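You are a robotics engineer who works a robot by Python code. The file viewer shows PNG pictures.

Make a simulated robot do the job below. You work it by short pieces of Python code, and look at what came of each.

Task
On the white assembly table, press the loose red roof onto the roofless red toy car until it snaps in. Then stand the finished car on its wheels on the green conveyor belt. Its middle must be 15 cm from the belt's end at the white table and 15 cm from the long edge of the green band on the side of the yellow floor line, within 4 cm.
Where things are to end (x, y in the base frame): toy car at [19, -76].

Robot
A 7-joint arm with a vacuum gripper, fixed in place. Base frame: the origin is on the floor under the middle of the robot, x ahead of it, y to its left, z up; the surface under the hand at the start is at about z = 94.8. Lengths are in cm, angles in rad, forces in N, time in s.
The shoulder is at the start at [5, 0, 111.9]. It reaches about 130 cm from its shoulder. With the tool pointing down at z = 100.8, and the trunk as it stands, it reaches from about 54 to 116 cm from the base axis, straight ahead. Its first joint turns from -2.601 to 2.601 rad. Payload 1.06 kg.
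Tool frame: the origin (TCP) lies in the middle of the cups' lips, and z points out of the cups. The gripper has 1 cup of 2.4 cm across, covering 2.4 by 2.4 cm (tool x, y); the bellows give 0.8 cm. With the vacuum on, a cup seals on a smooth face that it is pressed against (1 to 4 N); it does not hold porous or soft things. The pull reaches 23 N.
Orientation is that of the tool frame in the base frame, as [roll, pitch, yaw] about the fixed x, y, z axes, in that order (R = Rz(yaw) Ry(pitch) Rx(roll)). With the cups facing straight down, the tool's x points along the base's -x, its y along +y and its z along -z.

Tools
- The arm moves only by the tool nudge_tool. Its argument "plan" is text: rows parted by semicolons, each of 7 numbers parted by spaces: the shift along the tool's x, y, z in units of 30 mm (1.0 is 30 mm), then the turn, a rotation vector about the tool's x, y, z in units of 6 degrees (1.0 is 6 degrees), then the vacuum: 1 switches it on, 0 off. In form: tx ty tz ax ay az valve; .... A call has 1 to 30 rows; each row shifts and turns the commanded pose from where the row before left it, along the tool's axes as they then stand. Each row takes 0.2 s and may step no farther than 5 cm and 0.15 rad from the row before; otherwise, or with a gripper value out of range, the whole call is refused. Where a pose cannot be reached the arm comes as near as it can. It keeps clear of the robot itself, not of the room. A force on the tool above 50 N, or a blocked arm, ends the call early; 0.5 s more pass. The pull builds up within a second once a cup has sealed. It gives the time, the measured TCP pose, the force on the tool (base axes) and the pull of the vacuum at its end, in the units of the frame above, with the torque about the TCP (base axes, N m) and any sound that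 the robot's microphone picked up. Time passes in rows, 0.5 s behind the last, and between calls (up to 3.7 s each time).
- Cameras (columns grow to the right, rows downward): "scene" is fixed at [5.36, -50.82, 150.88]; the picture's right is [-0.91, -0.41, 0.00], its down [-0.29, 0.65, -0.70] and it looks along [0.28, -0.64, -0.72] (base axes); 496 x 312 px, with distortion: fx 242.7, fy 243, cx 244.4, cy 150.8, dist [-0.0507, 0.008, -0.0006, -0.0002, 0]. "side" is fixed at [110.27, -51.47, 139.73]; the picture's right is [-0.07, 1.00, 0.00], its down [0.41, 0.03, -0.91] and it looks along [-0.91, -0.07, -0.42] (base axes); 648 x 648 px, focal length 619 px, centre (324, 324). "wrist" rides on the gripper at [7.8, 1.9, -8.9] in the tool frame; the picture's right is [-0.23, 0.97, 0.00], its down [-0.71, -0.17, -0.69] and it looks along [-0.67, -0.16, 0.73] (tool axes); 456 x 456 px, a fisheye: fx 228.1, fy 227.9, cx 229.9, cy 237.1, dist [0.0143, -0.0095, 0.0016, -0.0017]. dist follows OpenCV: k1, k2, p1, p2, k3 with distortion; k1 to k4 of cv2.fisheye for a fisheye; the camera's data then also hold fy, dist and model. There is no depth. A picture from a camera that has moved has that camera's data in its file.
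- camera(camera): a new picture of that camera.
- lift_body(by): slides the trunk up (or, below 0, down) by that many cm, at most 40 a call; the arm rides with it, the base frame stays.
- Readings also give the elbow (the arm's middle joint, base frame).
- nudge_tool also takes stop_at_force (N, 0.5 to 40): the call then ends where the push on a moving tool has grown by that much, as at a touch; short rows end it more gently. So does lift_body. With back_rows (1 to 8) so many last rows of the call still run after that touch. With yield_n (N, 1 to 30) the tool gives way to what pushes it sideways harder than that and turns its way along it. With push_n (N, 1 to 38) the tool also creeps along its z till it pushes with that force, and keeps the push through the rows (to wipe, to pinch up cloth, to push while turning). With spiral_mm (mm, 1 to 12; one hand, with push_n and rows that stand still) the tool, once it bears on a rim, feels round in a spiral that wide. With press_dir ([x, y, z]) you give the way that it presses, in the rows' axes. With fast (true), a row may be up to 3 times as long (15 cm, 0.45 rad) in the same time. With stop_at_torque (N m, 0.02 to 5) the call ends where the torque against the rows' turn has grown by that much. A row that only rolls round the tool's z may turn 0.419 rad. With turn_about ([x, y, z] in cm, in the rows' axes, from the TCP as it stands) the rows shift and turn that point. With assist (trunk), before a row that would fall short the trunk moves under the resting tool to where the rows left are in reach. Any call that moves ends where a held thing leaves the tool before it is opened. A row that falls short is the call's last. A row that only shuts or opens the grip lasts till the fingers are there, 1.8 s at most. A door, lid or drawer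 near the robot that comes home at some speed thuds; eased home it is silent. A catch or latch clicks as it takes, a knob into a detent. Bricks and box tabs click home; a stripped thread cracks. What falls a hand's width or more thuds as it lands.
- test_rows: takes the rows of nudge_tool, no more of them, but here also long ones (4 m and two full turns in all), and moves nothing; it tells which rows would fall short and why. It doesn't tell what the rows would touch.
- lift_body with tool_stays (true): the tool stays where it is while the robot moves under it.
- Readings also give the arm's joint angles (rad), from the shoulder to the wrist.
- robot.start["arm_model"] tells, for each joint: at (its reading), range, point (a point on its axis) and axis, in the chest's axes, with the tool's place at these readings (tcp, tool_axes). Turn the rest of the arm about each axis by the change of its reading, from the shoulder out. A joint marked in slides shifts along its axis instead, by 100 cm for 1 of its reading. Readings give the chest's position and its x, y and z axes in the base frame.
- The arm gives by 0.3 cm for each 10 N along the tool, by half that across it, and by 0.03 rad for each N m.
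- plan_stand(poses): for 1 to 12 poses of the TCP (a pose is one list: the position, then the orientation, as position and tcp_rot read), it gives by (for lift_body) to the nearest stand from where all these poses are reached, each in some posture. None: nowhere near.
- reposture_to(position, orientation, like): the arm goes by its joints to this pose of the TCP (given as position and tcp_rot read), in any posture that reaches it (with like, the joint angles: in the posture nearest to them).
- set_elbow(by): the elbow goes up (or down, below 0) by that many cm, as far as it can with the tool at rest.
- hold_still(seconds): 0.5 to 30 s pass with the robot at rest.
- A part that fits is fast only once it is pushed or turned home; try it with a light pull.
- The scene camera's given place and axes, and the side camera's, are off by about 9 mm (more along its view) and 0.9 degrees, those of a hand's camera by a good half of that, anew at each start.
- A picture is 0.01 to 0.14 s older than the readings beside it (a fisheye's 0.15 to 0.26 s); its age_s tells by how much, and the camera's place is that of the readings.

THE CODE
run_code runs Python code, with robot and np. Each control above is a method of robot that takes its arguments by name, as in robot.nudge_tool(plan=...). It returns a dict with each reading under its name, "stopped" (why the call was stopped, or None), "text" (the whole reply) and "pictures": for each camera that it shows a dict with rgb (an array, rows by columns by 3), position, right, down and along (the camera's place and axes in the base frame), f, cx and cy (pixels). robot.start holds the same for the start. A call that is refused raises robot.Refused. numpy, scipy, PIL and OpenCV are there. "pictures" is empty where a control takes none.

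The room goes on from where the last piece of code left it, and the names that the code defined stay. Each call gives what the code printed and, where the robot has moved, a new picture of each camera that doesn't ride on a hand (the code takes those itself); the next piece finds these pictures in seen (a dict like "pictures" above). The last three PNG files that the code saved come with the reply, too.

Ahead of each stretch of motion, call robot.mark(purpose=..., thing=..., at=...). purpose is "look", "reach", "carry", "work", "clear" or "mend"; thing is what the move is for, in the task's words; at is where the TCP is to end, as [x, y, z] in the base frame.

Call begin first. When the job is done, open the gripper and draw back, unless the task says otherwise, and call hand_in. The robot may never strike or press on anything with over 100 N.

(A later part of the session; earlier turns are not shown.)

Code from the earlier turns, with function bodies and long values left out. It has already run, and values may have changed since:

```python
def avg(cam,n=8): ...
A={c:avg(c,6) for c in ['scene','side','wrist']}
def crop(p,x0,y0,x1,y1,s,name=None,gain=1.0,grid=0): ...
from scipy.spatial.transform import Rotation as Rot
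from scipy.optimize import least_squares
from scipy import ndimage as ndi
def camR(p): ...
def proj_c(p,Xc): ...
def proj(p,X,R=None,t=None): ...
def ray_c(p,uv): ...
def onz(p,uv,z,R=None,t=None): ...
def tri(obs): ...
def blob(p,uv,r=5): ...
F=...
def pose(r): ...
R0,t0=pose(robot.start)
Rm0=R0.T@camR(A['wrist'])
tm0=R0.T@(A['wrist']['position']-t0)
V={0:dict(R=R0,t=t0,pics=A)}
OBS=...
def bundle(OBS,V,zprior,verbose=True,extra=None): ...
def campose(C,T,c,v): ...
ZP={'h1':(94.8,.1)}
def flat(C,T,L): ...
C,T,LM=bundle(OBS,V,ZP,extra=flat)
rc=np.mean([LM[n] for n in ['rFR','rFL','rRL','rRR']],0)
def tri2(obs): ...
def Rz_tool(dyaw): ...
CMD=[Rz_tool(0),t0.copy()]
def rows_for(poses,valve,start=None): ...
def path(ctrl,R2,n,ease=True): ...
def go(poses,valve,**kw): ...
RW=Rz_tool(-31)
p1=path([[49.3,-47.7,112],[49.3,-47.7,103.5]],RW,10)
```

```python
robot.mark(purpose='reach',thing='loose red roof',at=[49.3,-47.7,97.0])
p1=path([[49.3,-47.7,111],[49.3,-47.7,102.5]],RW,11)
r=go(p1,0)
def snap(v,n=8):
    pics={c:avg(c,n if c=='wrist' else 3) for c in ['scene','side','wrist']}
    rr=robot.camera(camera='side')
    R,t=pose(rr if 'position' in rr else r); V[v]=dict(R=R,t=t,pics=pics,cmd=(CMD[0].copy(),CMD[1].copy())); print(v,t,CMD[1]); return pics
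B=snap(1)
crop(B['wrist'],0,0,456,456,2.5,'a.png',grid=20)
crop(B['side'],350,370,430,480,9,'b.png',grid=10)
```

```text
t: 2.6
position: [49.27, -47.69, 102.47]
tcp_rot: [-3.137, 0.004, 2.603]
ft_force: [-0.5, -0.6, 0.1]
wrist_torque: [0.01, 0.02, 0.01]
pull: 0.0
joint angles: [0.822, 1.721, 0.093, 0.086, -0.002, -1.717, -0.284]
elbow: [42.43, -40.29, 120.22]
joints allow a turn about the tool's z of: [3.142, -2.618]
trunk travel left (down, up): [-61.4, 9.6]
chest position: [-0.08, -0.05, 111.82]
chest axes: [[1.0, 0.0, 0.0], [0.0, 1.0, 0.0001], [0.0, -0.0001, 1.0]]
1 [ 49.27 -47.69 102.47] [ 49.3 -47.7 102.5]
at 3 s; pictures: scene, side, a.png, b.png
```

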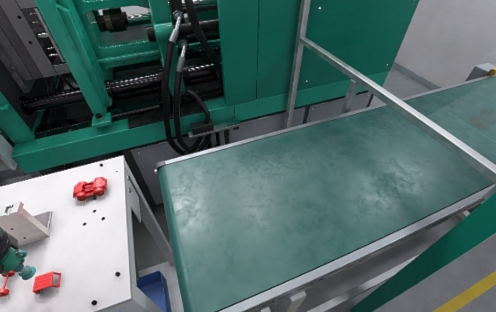

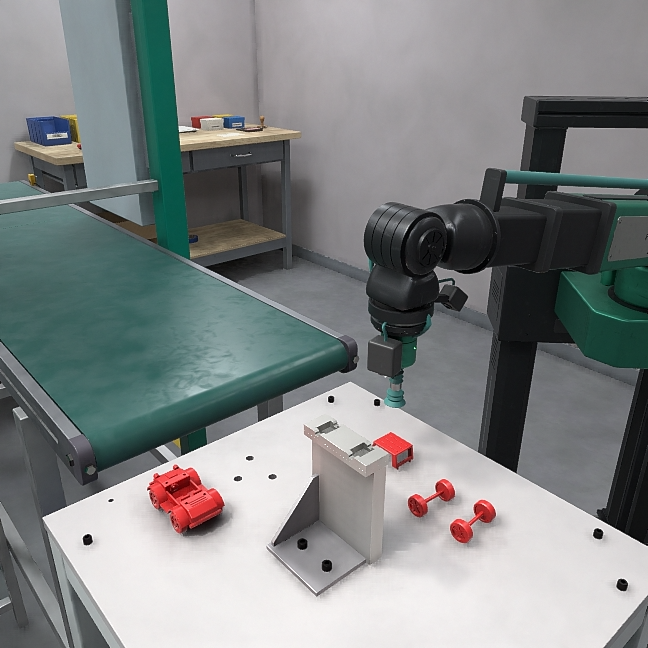

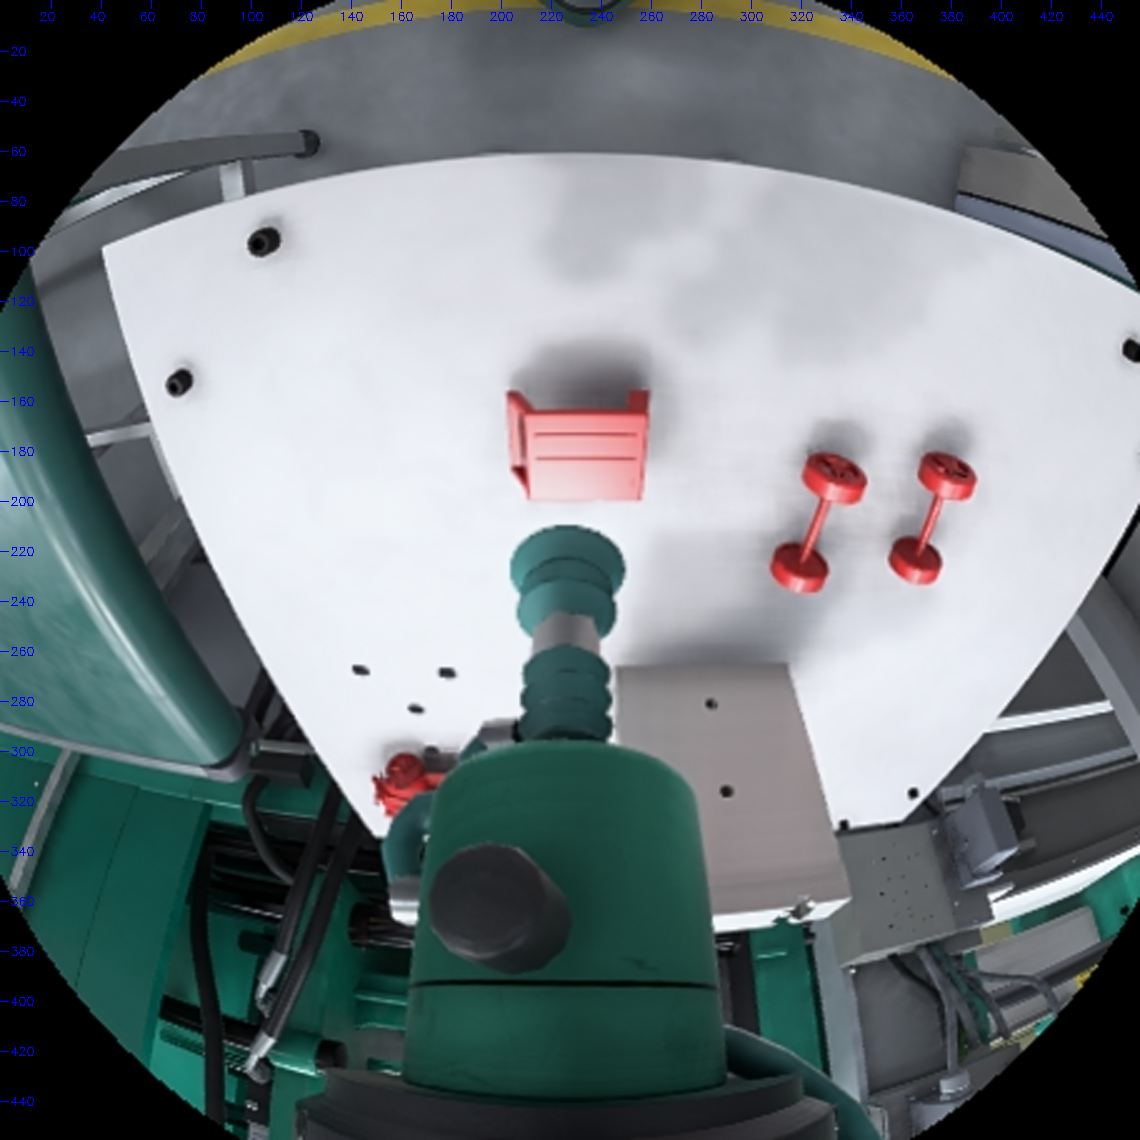

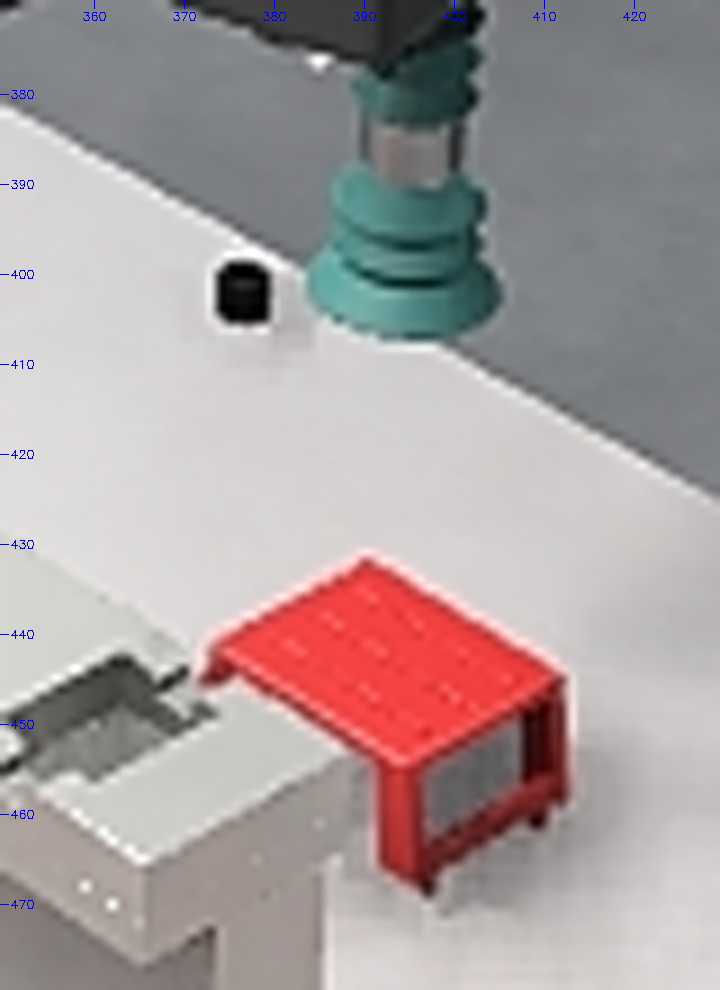

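```python
def samp(img,uv):
    uv=np.atleast_2d(uv)
    if img.ndim==2: return ndi.map_coordinates(img,[uv[:,1],uv[:,0]],order=3,mode='nearest')
    return np.stack([samp(img[...,i],uv) for i in range(3)],1)
def edge_off(img,pts,nrm,w=2.5):
    s=np.arange(-w,w+.01,.1)
    uv=(pts[:,None,:]+s[None,:,None]*nrm[:,None,:]).reshape(-1,2)
    pr=samp(img,uv).reshape(len(pts),len(s),-1)
    g=np.linalg.norm(np.gradient(pr,axis=1),axis=2)*10
    i=g.argmax(1); return s[i],g.max(1)
def cupfit(c,v,init=None,span=105,rad=1.2):
    R,t=campose(C,{v:(V[v]['R'],V[v]['t'])},c,v); Rt,tt=V[v]['R'],V[v]['t']
    d=Rt.T@(t-tt); a0=np.arctan2(d[1],d[0]); a=a0+np.radians(np.linspace(-span,span,60))
    X=(Rt@np.array([rad*np.cos(a),rad*np.sin(a),0*a])).T+tt
    pts=proj(A[c],X,R,t); c0=proj(A[c],tt,R,t)[0]
    tg=np.gradient(pts,axis=0); n=np.stack([tg[:,1],-tg[:,0]],1); n/=np.linalg.norm(n,axis=1)[:,None]
    x=np.r_[(np.array(init)-c0) if init is not None else [0,0],0.]
    for w in (3,1.5,1.2):
        q=pts+x[:2]+x[2]*(pts-c0)
        o,g=edge_off(V[v]['pics'][c]['rgb'],q,n,w)
        J=np.c_[n,((pts-c0)*n).sum(1)]
        s=least_squares(lambda y:J@y-o,np.zeros(3),loss='soft_l1',f_scale=.2); x+=s.x
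    print(c,v,'centre',np.round(c0+x[:2],2),'off',np.round(x,3),'rms',np.round(np.std(s.fun),2))
    return c0+x[:2]
cups={('side',0):cupfit('side',0),('side',1):cupfit('side',1,(394.3,401.5)),('wrist',1):cupfit('wrist',1,(226.5,228)),('wrist',0):cupfit('wrist',0,(226.5,228)),('scene',0):cupfit('scene',0),('scene',1):cupfit('scene',1)}
crop(B['wrist'],192,145,272,245,11,'a.png',grid=10)
crop(B['scene'],0,250,70,305,14,'b.png',grid=10)
```

```text
side 0 centre [241.   240.96] off [ 0.444 -0.334  0.027] rms 0.38
side 1 centre [394.32 401.63] off [-0.783 -1.381  0.034] rms 0.3
wrist 1 centre [226.53 227.98] off [-1.097 -5.655  0.056] rms 0.21
wrist 0 centre [226.66 227.53] off [-0.973 -6.104  0.059] rms 0.53
scene 0 centre [ 92.32 161.92] off [ 0.653 -0.004  0.037] rms 0.3
scene 1 centre [ 28.48 272.83] off [2.534 1.078 0.024] rms 0.07
at 3 s; pictures: a.png, b.png
```

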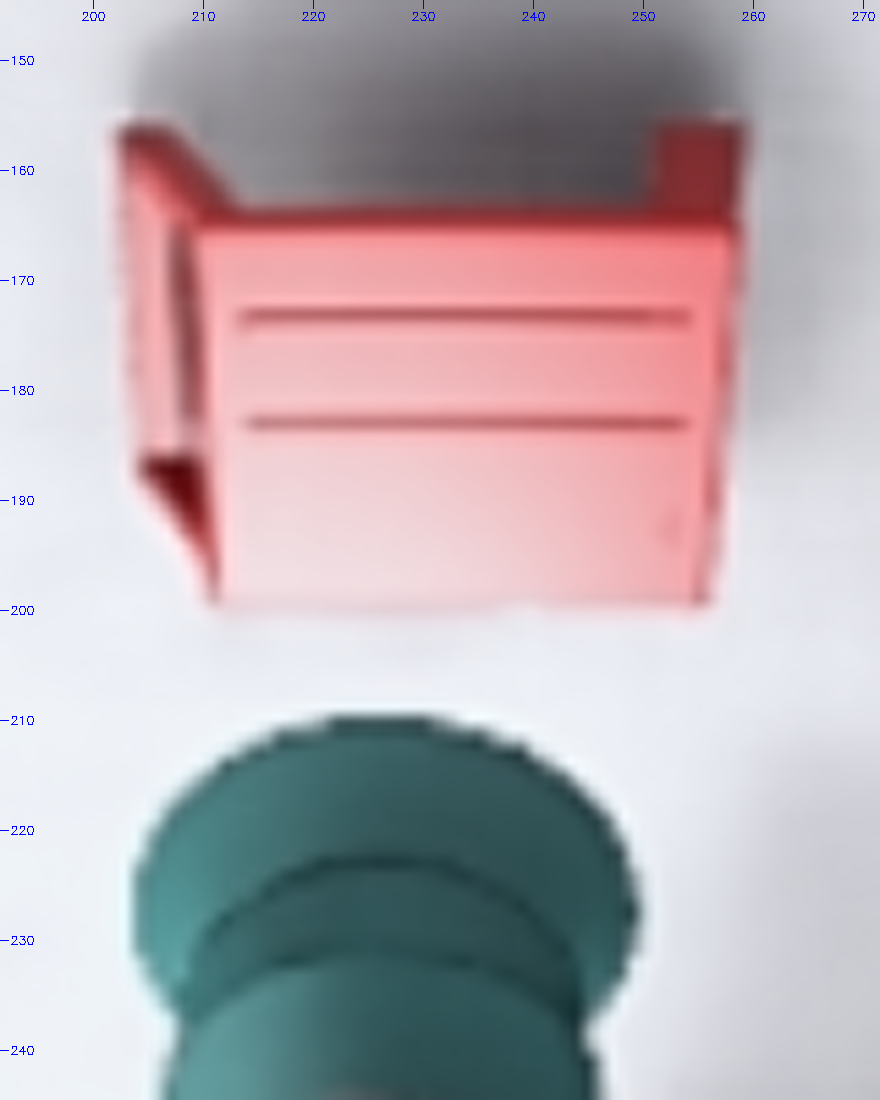

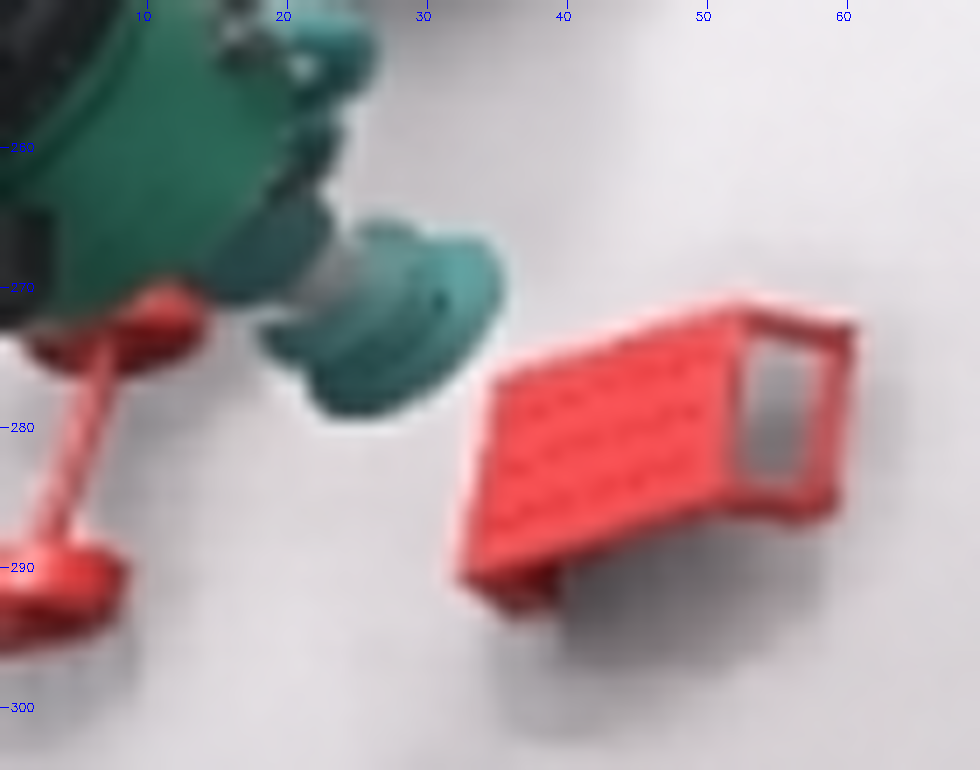

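```python
OBS=[o for o in OBS if o[2]!='TCP']
OBS+=[('side',0,'TCP',cups['side',0],.5),('side',1,'TCP',cups['side',1],.3),('wrist',1,'TCP',cups['wrist',1],.5),('scene',0,'TCP',cups['scene',0],.4),('scene',1,'TCP',cups['scene',1],.3)]
for n,uv,rr,s in [('h1',(143.5,267.3),6,.2),('h2',(166,283),6,.2),('h3',(178.3,268.5),6,.2),('b1',(71,152),9,.4),('b2',(105,96),10,.4)]:
    q=blob(B['wrist'],uv,rr); print(n,q,proj(A['wrist'],LM[n],*campose(C,{1:(V[1]['R'],V[1]['t'])},'wrist',1))); OBS.append(('wrist',1,n,q,s))
OBS.append(('wrist',1,'c1',np.array([40,98.3]),.8))
for n,u0,u1 in [('f1',(329.7,221.3),(284,281)),('f2',(337.7,237.7),(290.3,316)),('b6',(329.5,287),(364.7,316.7))]:
    OBS+=[('wrist',0,n,blob(A['wrist'],u0,3),.3),('wrist',1,n,blob(B['wrist'],u1,5),.3)]
    LM[n]=tri2([(o[0],o[1],o[3]) for o in OBS[-2:]])[0] if 1 in T else np.array([65,-50,100.])
for n,uv in [('rFR',(209,165.2)),('rRR',(258.8,165.4)),('rRL',(256.2,199.7)),('rFL',(210.6,199.7))]: OBS.append(('wrist',1,n,np.array(uv),.5))
C,T,LM=bundle(OBS,V,ZP,extra=flat)
rc=np.mean([LM[n] for n in ['rFR','rFL','rRL','rRR']],0); print(rc)
for v in T: print(v,T[v][1]-V[v]['t'],Rot.from_matrix(T[v][0]@V[v]['R'].T).as_rotvec())
```

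```text
h1 [143.67435414 267.62685117] [[140.37817094 268.83457794]]
h2 [165.9295264  283.21949757] [[162.75222746 284.3425468 ]]
h3 [178.31479887 268.66908599] [[175.03535107 270.06845662]]
b1 [ 71.53946082 152.49283615] [[ 66.67005881 154.4076355 ]]
b2 [105.32805595  96.1300079 ] [[99.53766305 97.27607799]]
   wrist 0 rFL [-0.92  0.79]
   side 1 TCP [-0.28 -0.53]
   scene 0 TCP [0.03 0.71]
   wrist 0 b6 [0.56 0.96]
   wrist 1 b6 [-0.48 -0.36]
cost 37.652175171669924 84
[[ 0.0058 -0.0031 -0.0021  0.8977 -0.1883  0.8631]
 [-0.0131 -0.0047 -0.0061 -0.4335  0.0235 -0.0771]
 [ 0.001   0.0038  0.0065  0.1745  0.1709 -0.5631]]
b1 [ 37.42 -55.76  95.16] [0.06 0.05 0.05]
b2 [ 37.79 -49.36  95.15] [0.06 0.05 0.05]
b3 [ 65.93 -78.29  95.17] [0.1  0.08 0.05]
b4 [ 61.14 -27.1   95.15] [0.1  0.09 0.06]
b5 [ 67.68 -27.04  95.18] [0.11 0.1  0.06]
b6 [ 89.42 -49.03  95.66] [0.44 0.14 0.19]
c1 [ 31.64 -53.26  94.8 ] [0.1  0.08 0.06]
c2 [ 62.79 -84.56  94.8 ] [0.14 0.12 0.07]
f1 [ 62.36 -52.    97.29] [0.1  0.07 0.09]
f2 [ 62.61 -52.08 101.6 ] [0.09 0.07 0.07]
h1 [ 51.09 -64.71  94.8 ] [0.06 0.04 0.05]
h2 [ 54.98 -65.36  94.8 ] [0.07 0.05 0.05]
h3 [ 54.33 -61.46  94.8 ] [0.06 0.04 0.05]
h4 [ 59.7  -78.42  94.8 ] [0.1  0.07 0.05]
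rFL [ 49.55 -49.92  97.  ] [0.06 0.05 0.07]
rFR [ 47.46 -47.82  97.01] [0.06 0.05 0.07]
rRL [ 52.09 -47.42  96.98] [0.06 0.05 0.07]
rRR [ 49.95 -45.29  97.01] [0.06 0.05 0.07]
[ 49.76287419 -47.61182188  96.99979712]
0 [0.01478046 0.0103565  0.00599542] [ 0.00197857 -0.00030046  0.00026959]
1 [-0.01546863 -0.01004369 -0.00730813] [-0.00127185  0.00132511 -0.00046685]
at 3 s; pictures: none, as the robot has not moved
```

```python
fw=np.array([-1,-1,0])/2**.5
g=rc+0.15*fw; print(g)
robot.mark(purpose='reach',thing='loose red roof',at=[float(g[0]),float(g[1]),96.8])
r=go(path([[g[0],g[1],100],[g[0],g[1],97.6]],RW,5),0)
B2=snap(2)
crop(B2['wrist'],170,170,290,280,8,'a.png',grid=10)
crop(B2['side'],355,400,430,480,10,'b.png',grid=10)
for n in ['rFR','rFL','rRL','rRR']: print(n,proj(A['wrist'],LM[n],*campose(C,{2:(V[2]['R'],V[2]['t'])},'wrist',2)))
```

```text
[ 49.65680817 -47.71788789  96.99979712]
t: 3.9
position: [49.63, -47.56, 97.57]
tcp_rot: [-3.139, 0.004, 2.604]
ft_force: [-0.4, 0.2, -0.2]
wrist_torque: [0.01, -0.01, -0.01]
pull: 0.0
joint angles: [0.817, 1.648, 0.091, 0.084, -0.002, -1.644, -0.279]
elbow: [42.8, -40.35, 116.11]
joints allow a turn about the tool's z of: [3.142, -2.618]
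trunk travel left (down, up): [-61.4, 9.6]
chest position: [-0.08, -0.05, 111.82]
chest axes: [[1.0, 0.0, 0.0], [0.0, 1.0, 0.0001], [0.0, -0.0001, 1.0]]
2 [ 49.63 -47.56  97.57] [ 49.65680817 -47.71788789  97.6       ]
rFR [[194.60002144 201.81227133]]
rFL [[199.13291642 241.22563602]]
rRL [[256.37965306 241.5998221 ]]
rRR [[260.79085659 201.61710262]]
at 4 s; pictures: scene, side, a.png, b.png
```

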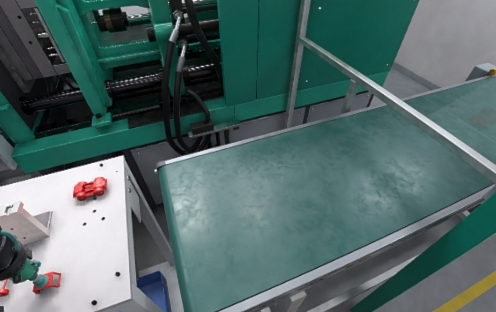

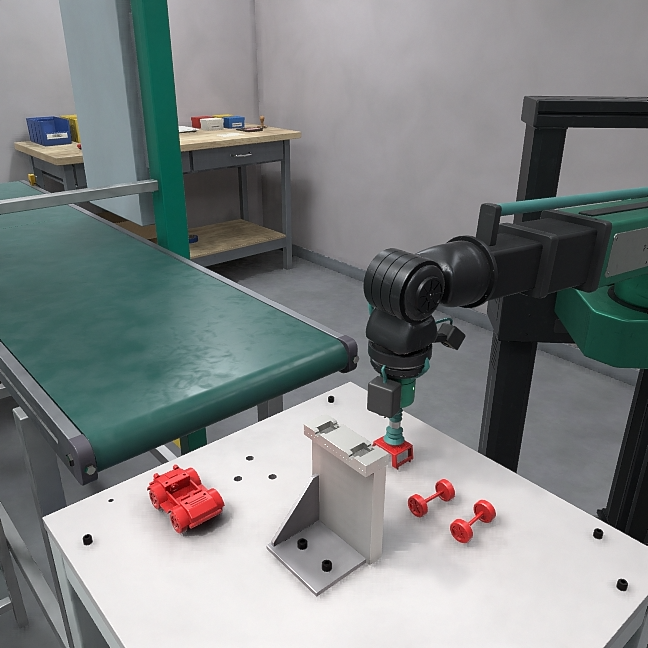

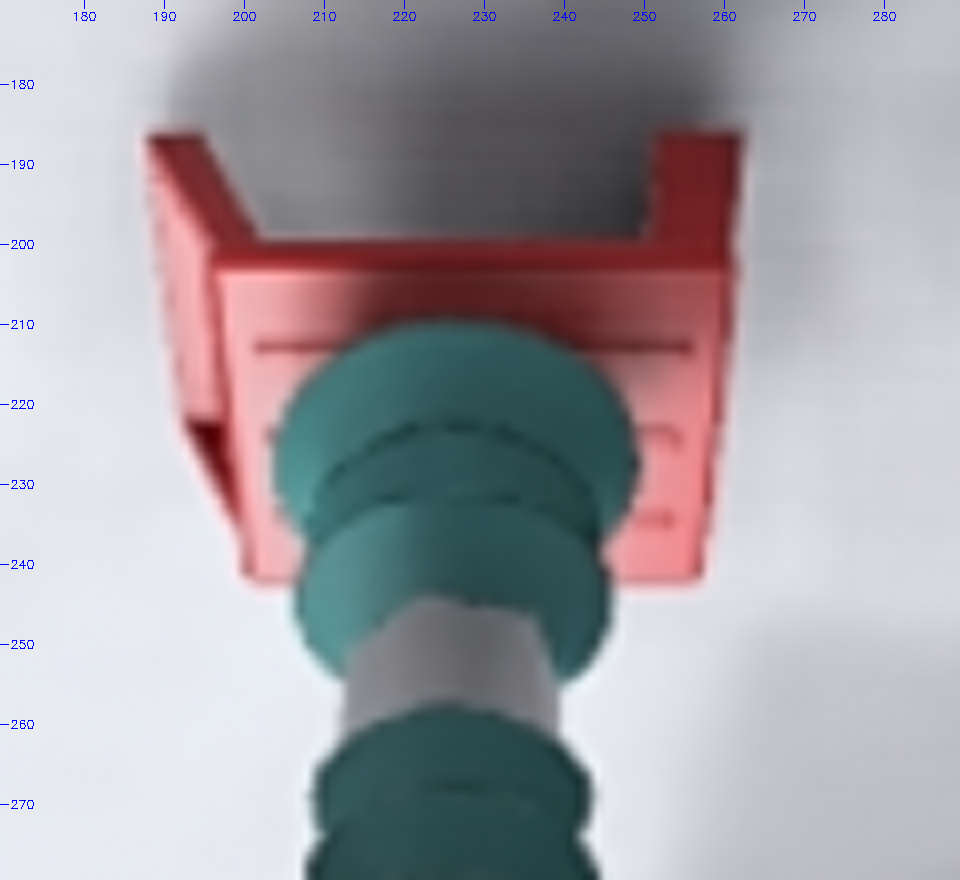

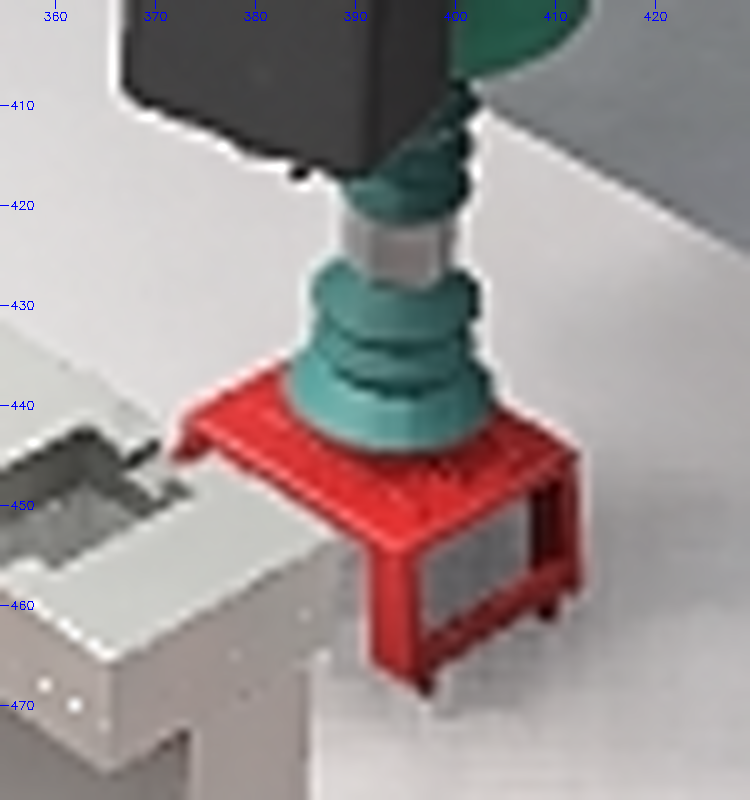

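```python
def addview(v,names,rad=7,s=.2):
    for n in names:
        p=proj(A['wrist'],LM[n],*campose(C,{v:(V[v]['R'],V[v]['t'])},'wrist',v))[0]
        if not(12<p[0]<444 and 12<p[1]<444): print(n,'out');continue
        q=blob(V[v]['pics']['wrist'],p,rad); print(n,np.round(p,1),np.round(q-p,2))
        if np.linalg.norm(q-p)<3.5: OBS.append(('wrist',v,n,q,s))
addview(2,['h1','h2','h3','f1','f2'],6,.25); addview(2,['b1','b2'],12,.5)
for n,uv in [('rFR',(196.0,203.0)),('rRR',(261.7,203.0)),('rRL',(257.3,242.4)),('rFL',(199.8,242.4))]: OBS.append(('wrist',2,n,np.array(uv),.5))
OBS+=[('side',2,'TCP',cupfit('side',2,span=95),.3),('scene',2,'TCP',cupfit('scene',2,span=95),.4)]
C,T,LM=bundle(OBS,V,ZP,extra=flat)
rc=np.mean([LM[n] for n in ['rFR','rFL','rRL','rRR']],0); print(rc)
for v in T: print(v,T[v][1]-V[v]['t'],Rot.from_matrix(T[v][0]@V[v]['R'].T).as_rotvec())
lf=np.array([1,-1,0])/2**.5
print((T[2][1]-rc)@fw,(T[2][1]-rc)@lf)
crop(B2['wrist'],0,0,456,456,2,'a.png',grid=20)
```

```text
h1 [130.  299.8] [1.   0.32]
h2 [155.7 314.7] [1.42 0.67]
h3 [168.1 302.5] [0.98 0.22]
f1 [286.9 319.7] [0.86 0.11]
f2 [293.2 361.6] [0.54 0.28]
b1 [ 34.6 179.4] [1.23 0.94]
b2 [ 62.8 110.8] [1.43 1.37]
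side 2 centre [393.54 438.23] off [0.392 0.156 0.079] rms 0.26
scene 2 centre [ 41.66 280.89] off [0.432 0.291 0.046] rms 0.34
   side 0 b1 [0.38 0.04]
   wrist 0 b5 [-0.38 -0.39]
   wrist 0 rFR [ 0.01 -0.76]
   wrist 0 rFL [-0.96  0.73]
   side 0 TCP [0.54 0.9 ]
   scene 0 TCP [0.02 0.77]
   wrist 0 b6 [0.58 1.04]
   wrist 1 b6 [-0.5  -0.37]
   wrist 2 h2 [-0.4 -0.3]
cost 45.619217103847916 110
[[ 0.0062 -0.0031 -0.004   0.958  -0.336   0.9078]
 [-0.0133 -0.0054 -0.0079 -0.4625  0.1047 -0.06  ]
 [ 0.0011  0.0033  0.0086  0.2037  0.1835 -0.602 ]]
b1 [ 37.43 -55.75  95.18] [0.05 0.05 0.04]
b2 [ 37.82 -49.34  95.17] [0.05 0.05 0.04]
b3 [ 65.93 -78.34  95.19] [0.1  0.07 0.05]
b4 [ 61.22 -27.12  95.17] [0.09 0.07 0.05]
b5 [ 67.76 -27.07  95.21] [0.1  0.08 0.05]
b6 [ 89.53 -49.09  95.7 ] [0.45 0.14 0.19]
c1 [ 31.65 -53.23  94.82] [0.09 0.08 0.06]
c2 [ 62.78 -84.61  94.82] [0.14 0.11 0.06]
f1 [ 62.42 -52.03  97.3 ] [0.08 0.06 0.06]
f2 [ 62.63 -52.11 101.65] [0.08 0.06 0.05]
h1 [ 51.09 -64.73  94.82] [0.06 0.04 0.04]
h2 [ 55.   -65.38  94.83] [0.06 0.04 0.04]
h3 [ 54.34 -61.49  94.82] [0.05 0.04 0.04]
h4 [ 59.69 -78.47  94.83] [0.09 0.06 0.04]
rFL [ 49.57 -49.94  97.04] [0.05 0.05 0.06]
rFR [ 47.49 -47.82  97.03] [0.05 0.04 0.06]
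rRL [ 52.12 -47.43  97.  ] [0.05 0.04 0.05]
rRR [ 49.98 -45.3   97.04] [0.05 0.04 0.06]
[ 49.78971563 -47.62091202  97.02588518]
0 [0.01917233 0.01163019 0.00809214] [ 0.00205505 -0.00036059  0.00057653]
1 [ 0.02070125 -0.01488387 -0.00486266] [-0.00085884  0.00081611  0.0002869 ]
2 [-0.05014663  0.00344224 -0.00665742] [-0.0003272   0.00045136 -0.00120575]
0.10288968671679376 -0.19390036524029955
at 4 s; pictures: a.png
```

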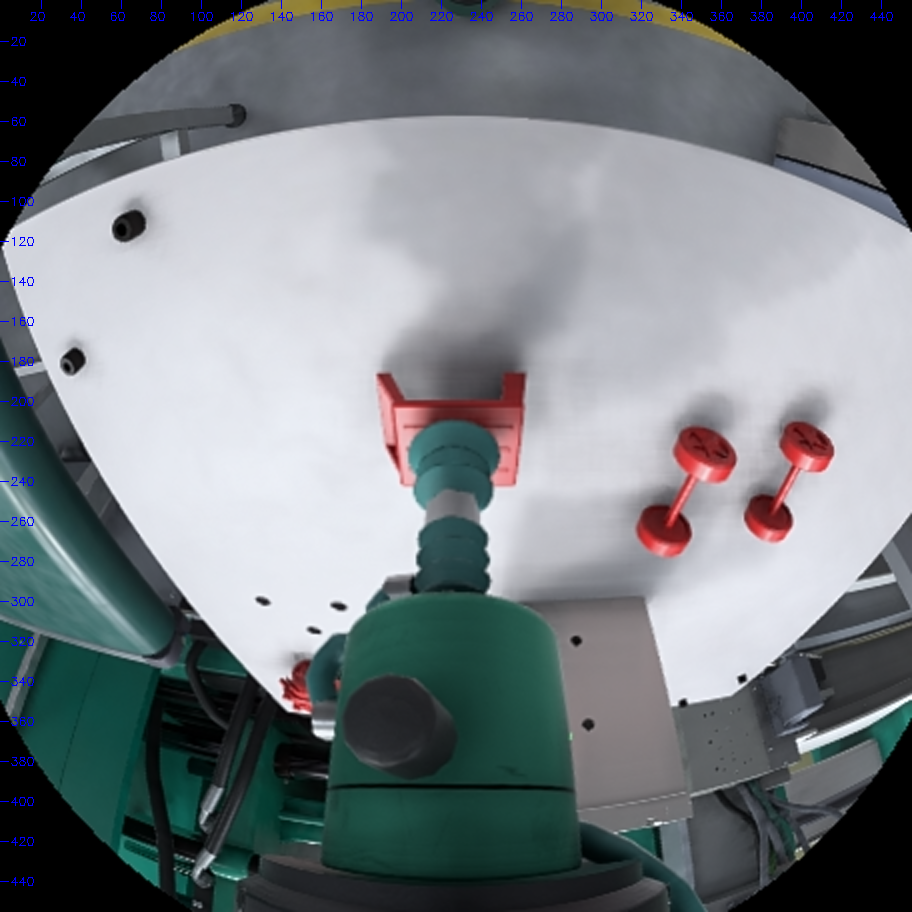

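```python
b=CMD[1]+0.16*lf+0.03*fw
robot.mark(purpose='reach',thing='loose red roof',at=[49.7,-47.72,96.8])
ps=[(RW,[b[0],b[1],z]) for z in (97.3,97.1,96.95,96.8,96.65,96.5,96.35,96.2)]
r=go(ps,[0,1,1,1,1,1,1,1],stop_at_force=2.5)
B3=snap(3)
crop(B3['wrist'],170,170,290,280,8,'a.png',grid=10)
crop(B3['side'],355,400,430,480,10,'b.png',grid=10)
```

```text
t: 5.3
position: [49.79, -47.88, 97.02]
tcp_rot: [-3.137, 0.004, 2.604]
ft_force: [0.0, -0.1, -0.3]
wrist_torque: [0.01, 0.01, 0.0]
pull: 23.1
joint angles: [0.817, 1.639, 0.091, 0.084, -0.002, -1.635, -0.281]
elbow: [43.1, -40.33, 115.6]
joints allow a turn about the tool's z of: [3.142, -2.618]
trunk travel left (down, up): [-61.4, 9.6]
chest position: [-0.09, -0.04, 111.82]
chest axes: [[1.0, 0.0, 0.0001], [0.0, 1.0, 0.0], [-0.0001, 0.0, 1.0]]
stopped in row 4: the force on the tool changed by as much as was asked; the commanded pose now lies on the row's line, as far along as the tool got
3 [ 49.79 -47.88  97.02] [ 49.65680817 -47.71788789  97.6       ]
at 5 s; pictures: scene, side, a.png, b.png
```

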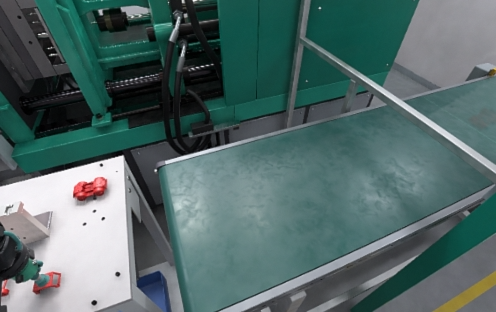

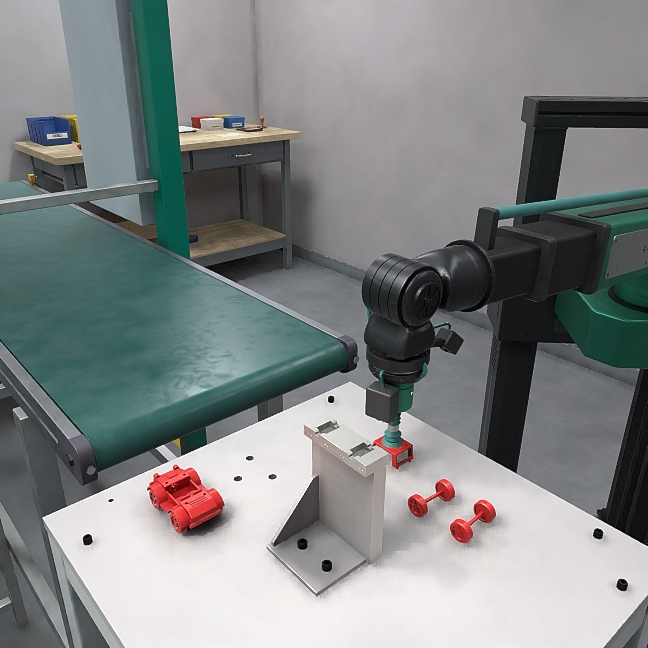

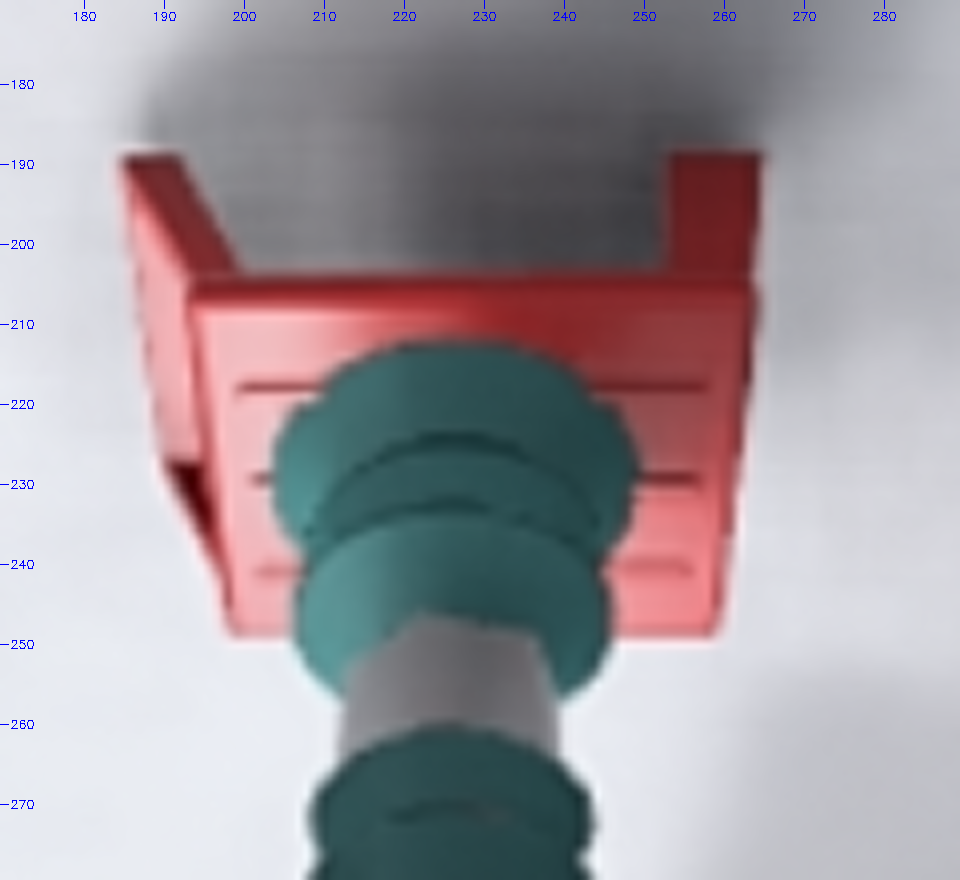

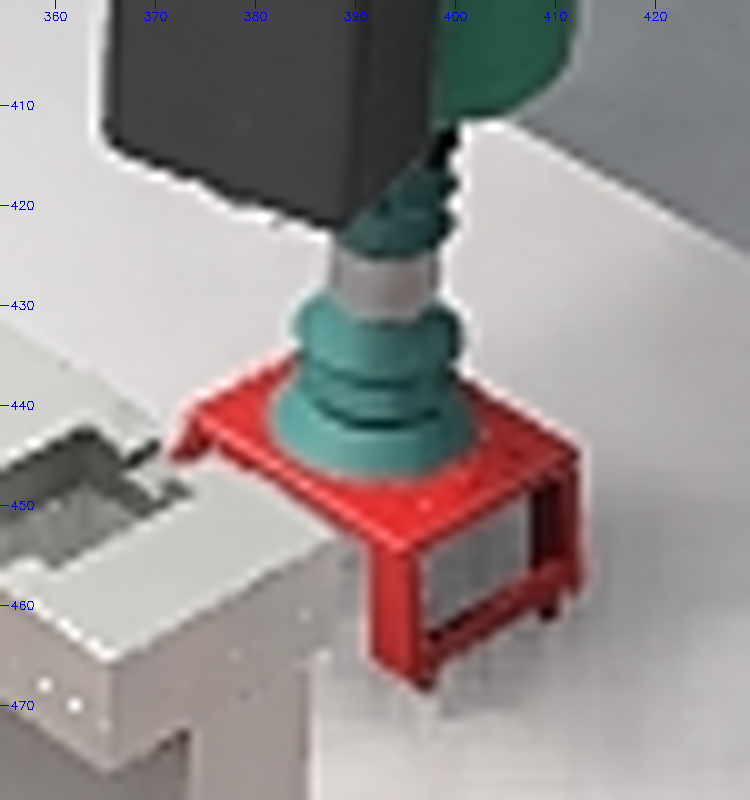

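```python
CMD[1]=np.array([b[0],b[1],97.02])
HS={n:np.array(uv) for n,uv in dict(FL=(166.1,482.4),FR=(183.9,473.9),RL=(185.9,502.7),RR=(204,493.5)).items()}
for z in (97.5,98,98.5):
    H=np.array([onz(A['side'],uv,z,*C['side']) for uv in HS.values()]); print(z,H.mean(0),np.round(proj(A['scene'],H,*C['scene']),1).tolist())
H=np.array([onz(A['side'],uv,97.9,*C['side']) for uv in HS.values()]); hc=H.mean(0)-0.15*fw
robot.mark(purpose='carry',thing='loose red roof',at=[float(hc[0]),float(hc[1]),100.3])
r=go(path([[b[0],b[1],107],[48,-66,108.5],[hc[0],hc[1],105.5]],RW,15),1)
B4=snap(4,12)
crop(B4['wrist'],0,0,456,456,2,'a.png',grid=20)
crop(B4['wrist'],160,110,300,260,7,'b.png',grid=10)
crop(B4['side'],130,395,240,540,8,'c.png',grid=10)
```

```text
97.5 [ 60.25867488 -69.80989287  97.5       ] [[96.6, 180.9], [96.4, 186.6], [80.7, 185.1], [80.2, 191.0]]
98 [ 60.84944838 -69.60121369  98.        ] [[93.7, 179.7], [93.4, 185.3], [77.9, 183.9], [77.3, 189.7]]
98.5 [ 61.44022189 -69.39253451  98.5       ] [[90.7, 178.4], [90.4, 184.1], [75.0, 182.6], [74.4, 188.3]]
t: 8.6
position: [60.93, -69.49, 105.58]
tcp_rot: [-3.137, 0.002, 2.604]
ft_force: [-0.1, -0.4, 0.3]
wrist_torque: [0.01, 0.01, -0.02]
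pull: 22.6
joint angles: [0.894, 1.717, 0.213, 0.208, -0.002, -1.714, -0.358]
elbow: [54.47, -62.1, 123.56]
joints allow a turn about the tool's z of: [3.316, -2.618]
trunk travel left (down, up): [-61.4, 9.6]
chest position: [-0.08, -0.05, 111.82]
chest axes: [[1.0, 0.0, 0.0], [0.0, 1.0, 0.0001], [0.0, -0.0001, 1.0]]
4 [ 60.93 -69.49 105.58] [ 60.8373597  -69.53688351 105.5       ]
at 9 s; pictures: scene, side, a.png, b.png, c.png
```

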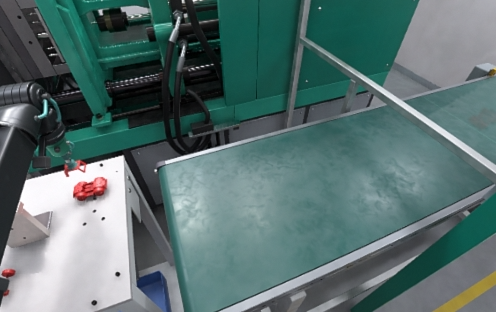

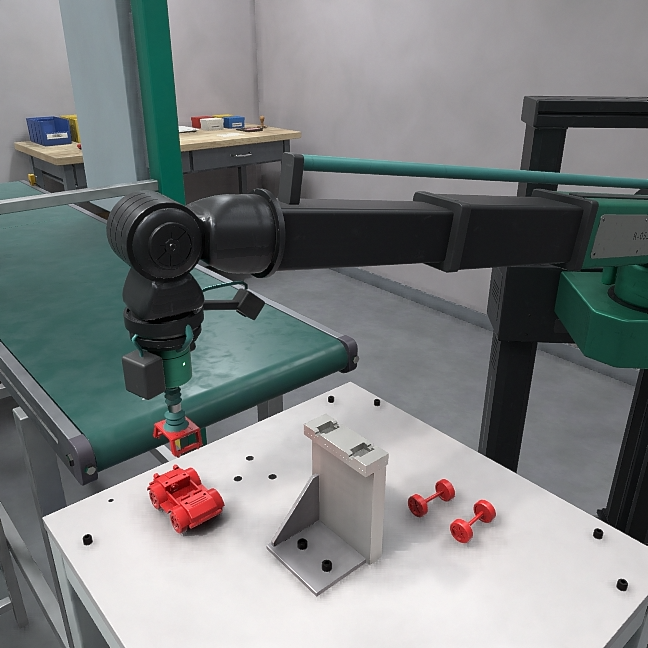

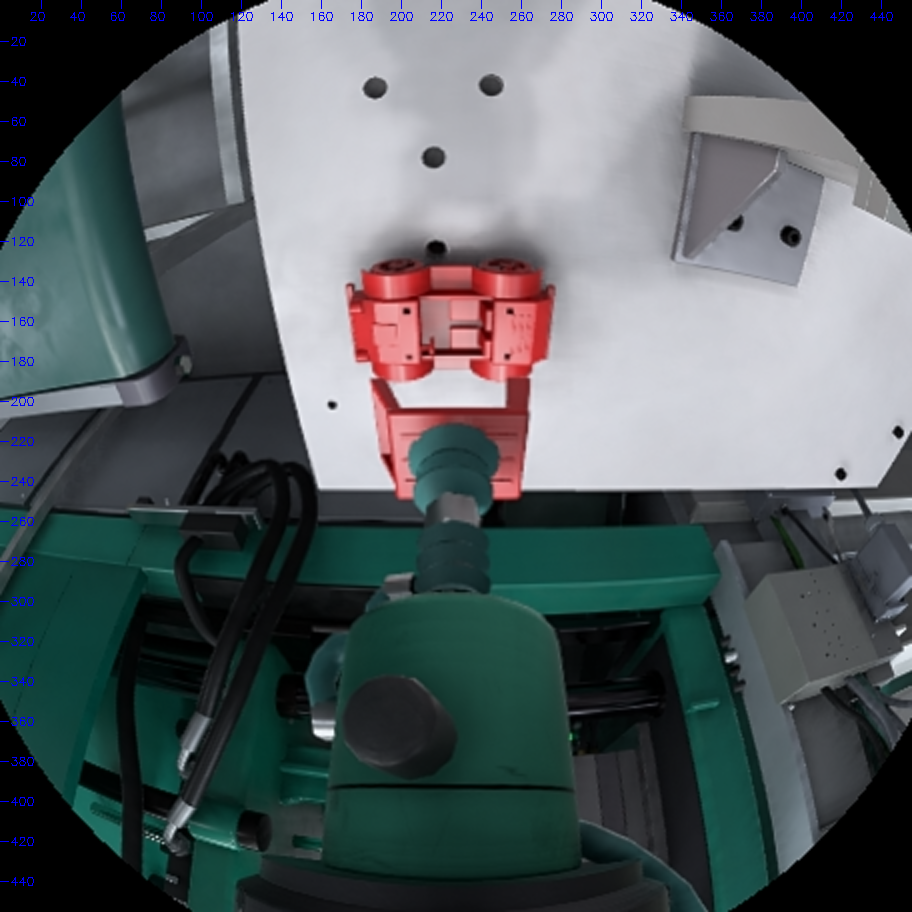

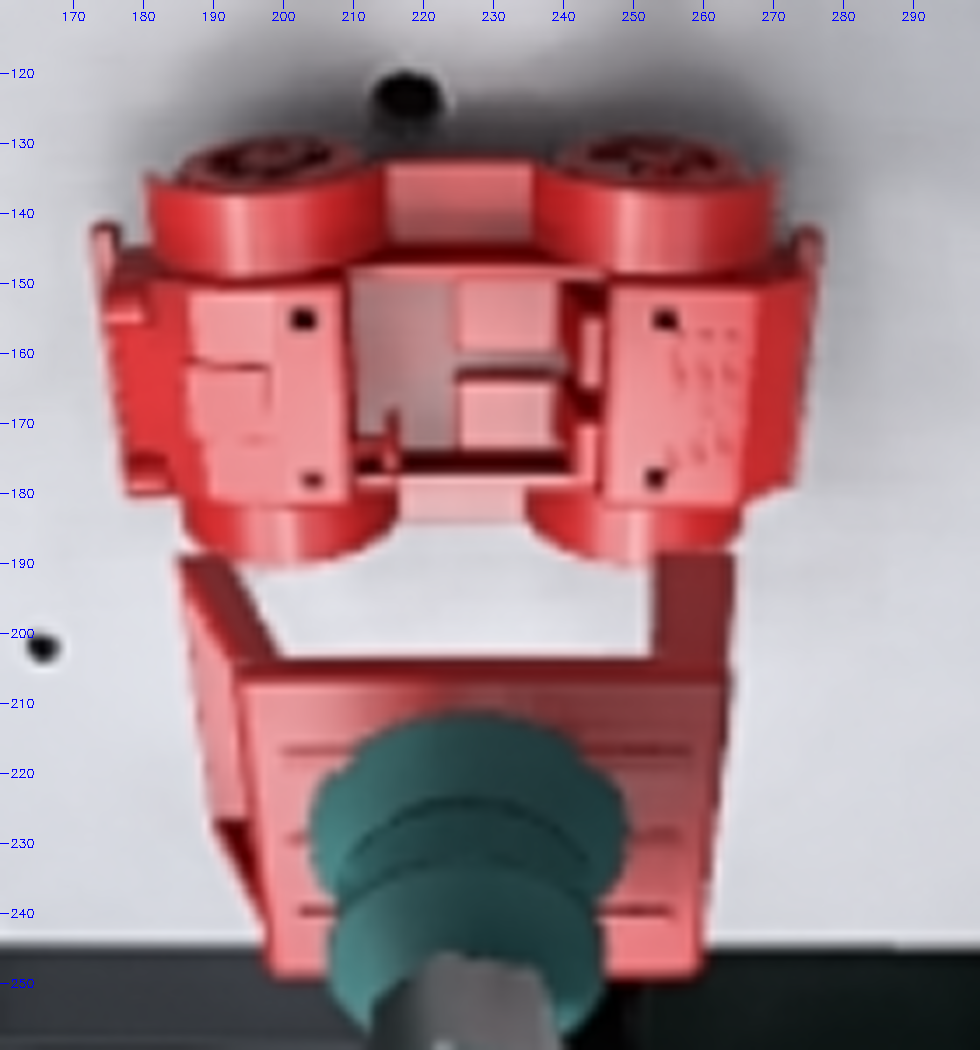

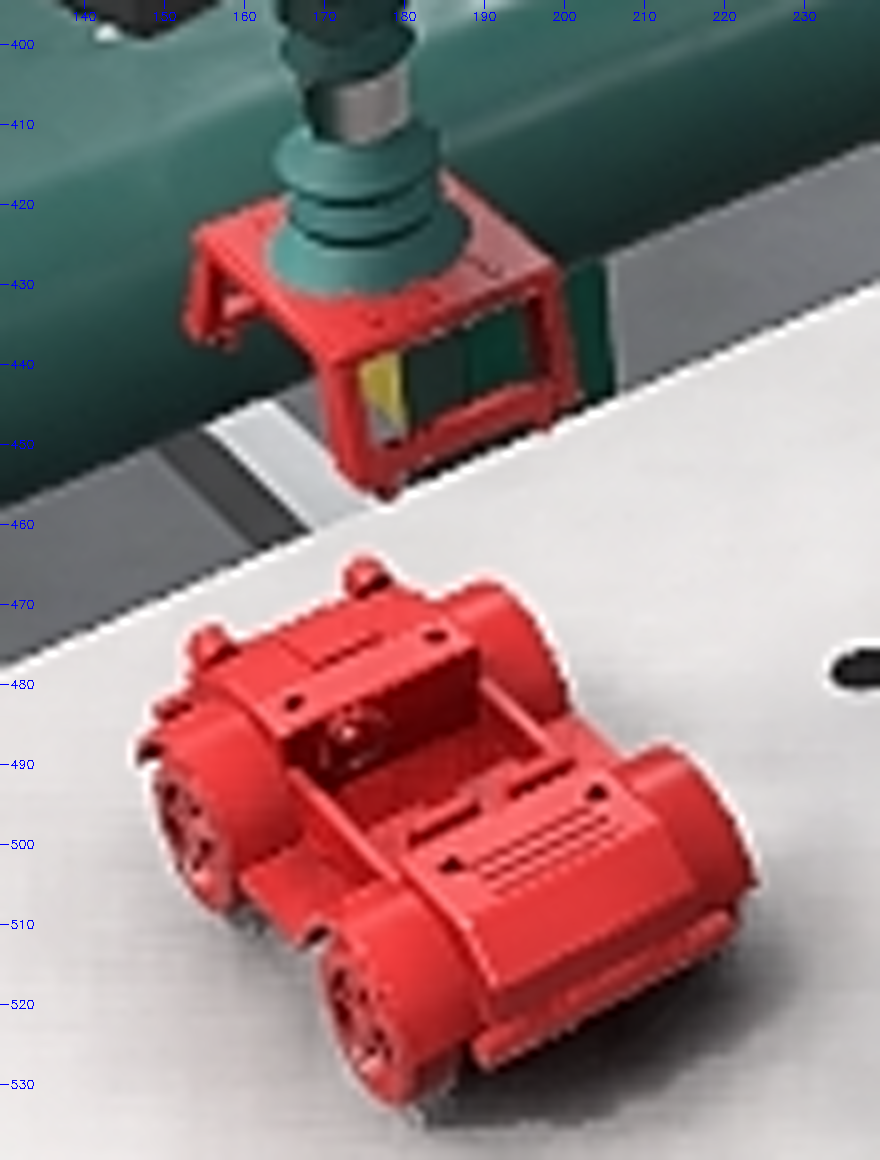

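```python
addview(4,['h1','h2','h3'],10,.2); addview(4,['h4'],5,.2); addview(4,['b6'],5,.3)
def blobR(p,uv,r=3):
    q=dict(rgb=np.asarray(p['rgb'])[...,[0,0,0]]); return blob(q,uv,r)
for n,uv in dict(FR=(202.8,155.2),FL=(204.2,178.2),RR=(254.6,155.2),RL=(253.2,177.9)).items():
    a=blobR(B4['wrist'],uv); s_=blobR(A['side'],HS[n],2); print(n,a,s_,blobR(B4['side'],HS[n],2))
    OBS+=[('wrist',4,'k'+n,a,.2),('side',4,'k'+n,s_,.2)]; LM['k'+n]=onz(A['side'],s_,97.9,*C['side'])
C,T,LM=bundle(OBS,V,ZP,extra=flat)
for v in T: print(v,T[v][1]-V[v]['t'],Rot.from_matrix(T[v][0]@V[v]['R'].T).as_rotvec())
crop(B4['side'],146,408,208,464,18,'a.png',grid=5)
crop(B4['scene'],55,148,99,186,22,'b.png',grid=5)
crop(B4['wrist'],178,180,272,256,12,'c.png',grid=5)
```

```text
h1 [183.7  43.4] [3.37 0.41]
h2 [212.9  77.7] [3.31 0.68]
h3 [241.5  41.4] [3.5  1.13]
h4 [163.2 201.4] [2.41 0.73]
b6 out
FR [202.8356493  155.15272211] [183.95650839 474.08115023] [184.02183219 474.13013699]
FL [204.1648572 178.1138642] [166.23022977 482.44440343] [166.23769418 482.44057646]
RR [254.61683398 155.24682969] [203.93739332 493.90912815] [203.95338712 493.90549366]
RL [253.17958919 177.83465951] [186.09331652 502.73560319] [186.10106017 502.73454495]
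   side 0 b1 [0.55 0.06]
   wrist 0 b2 [0.12 0.41]
   wrist 0 b5 [-0.34 -0.41]
   wrist 0 rFL [-0.96  0.8 ]
   side 0 TCP [0.75 0.88]
   scene 0 TCP [0.08 0.89]
   scene 1 TCP [-0.46 -0.23]
   wrist 0 b6 [0.52 0.86]
   wrist 1 b6 [-0.45 -0.34]
cost 55.75831740384025 120
[[ 3.400e-03 -3.000e-03  7.200e-03  9.875e-01  4.894e-01  8.991e-01]
 [-1.410e-02 -6.600e-03  2.000e-04 -4.682e-01 -2.101e-01 -1.421e-01]
 [ 1.700e-03  2.400e-03  4.000e-04  2.170e-01  1.052e-01 -5.791e-01]]
b1 [ 37.5  -55.85  95.18] [0.05 0.04 0.04]
b2 [ 37.84 -49.45  95.17] [0.05 0.04 0.04]
b3 [ 66.19 -78.19  95.2 ] [0.07 0.06 0.05]
b4 [ 61.05 -27.02  95.17] [0.08 0.06 0.05]
b5 [ 67.59 -26.9   95.21] [0.09 0.07 0.05]
b6 [ 89.55 -48.76  95.7 ] [0.41 0.11 0.18]
c1 [ 31.7  -53.39  94.82] [0.09 0.07 0.06]
c2 [ 63.1  -84.51  94.83] [0.12 0.1  0.06]
f1 [ 62.44 -51.92  97.3 ] [0.08 0.05 0.06]
f2 [ 62.65 -51.99 101.65] [0.08 0.05 0.05]
h1 [ 51.24 -64.71  94.83] [0.04 0.03 0.04]
h2 [ 55.15 -65.33  94.83] [0.04 0.03 0.04]
h3 [ 54.46 -61.43  94.83] [0.04 0.03 0.04]
h4 [ 59.96 -78.38  94.84] [0.06 0.05 0.04]
kFL [ 60.19 -71.75  97.87] [0.05 0.04 0.05]
kFR [ 58.67 -70.25  97.87] [0.05 0.04 0.05]
kRL [ 63.09 -68.75  97.85] [0.05 0.04 0.04]
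kRR [ 61.6  -67.29  97.83] [0.05 0.04 0.04]
rFL [ 49.58 -49.93  97.04] [0.05 0.05 0.06]
rFR [ 47.49 -47.84  97.02] [0.05 0.04 0.06]
rRL [ 52.11 -47.41  97.  ] [0.05 0.04 0.05]
rRR [ 49.96 -45.29  97.04] [0.05 0.04 0.06]
0 [0.10144489 0.00230847 0.01089859] [ 0.00171793 -0.00163148  0.0004413 ]
1 [ 0.02290845  0.00134189 -0.0094073 ] [-0.00061961  0.00085333  0.00063756]
2 [-0.04627486  0.01746661 -0.00877436] [-0.00020027  0.00049255 -0.00092174]
3 [0. 0. 0.] [0. 0. 0.]
4 [-0.04714152 -0.02227904  0.00343967] [ 0.00029165  0.00071512 -0.00021759]
at 9 s; pictures: a.png, b.png, c.png
```

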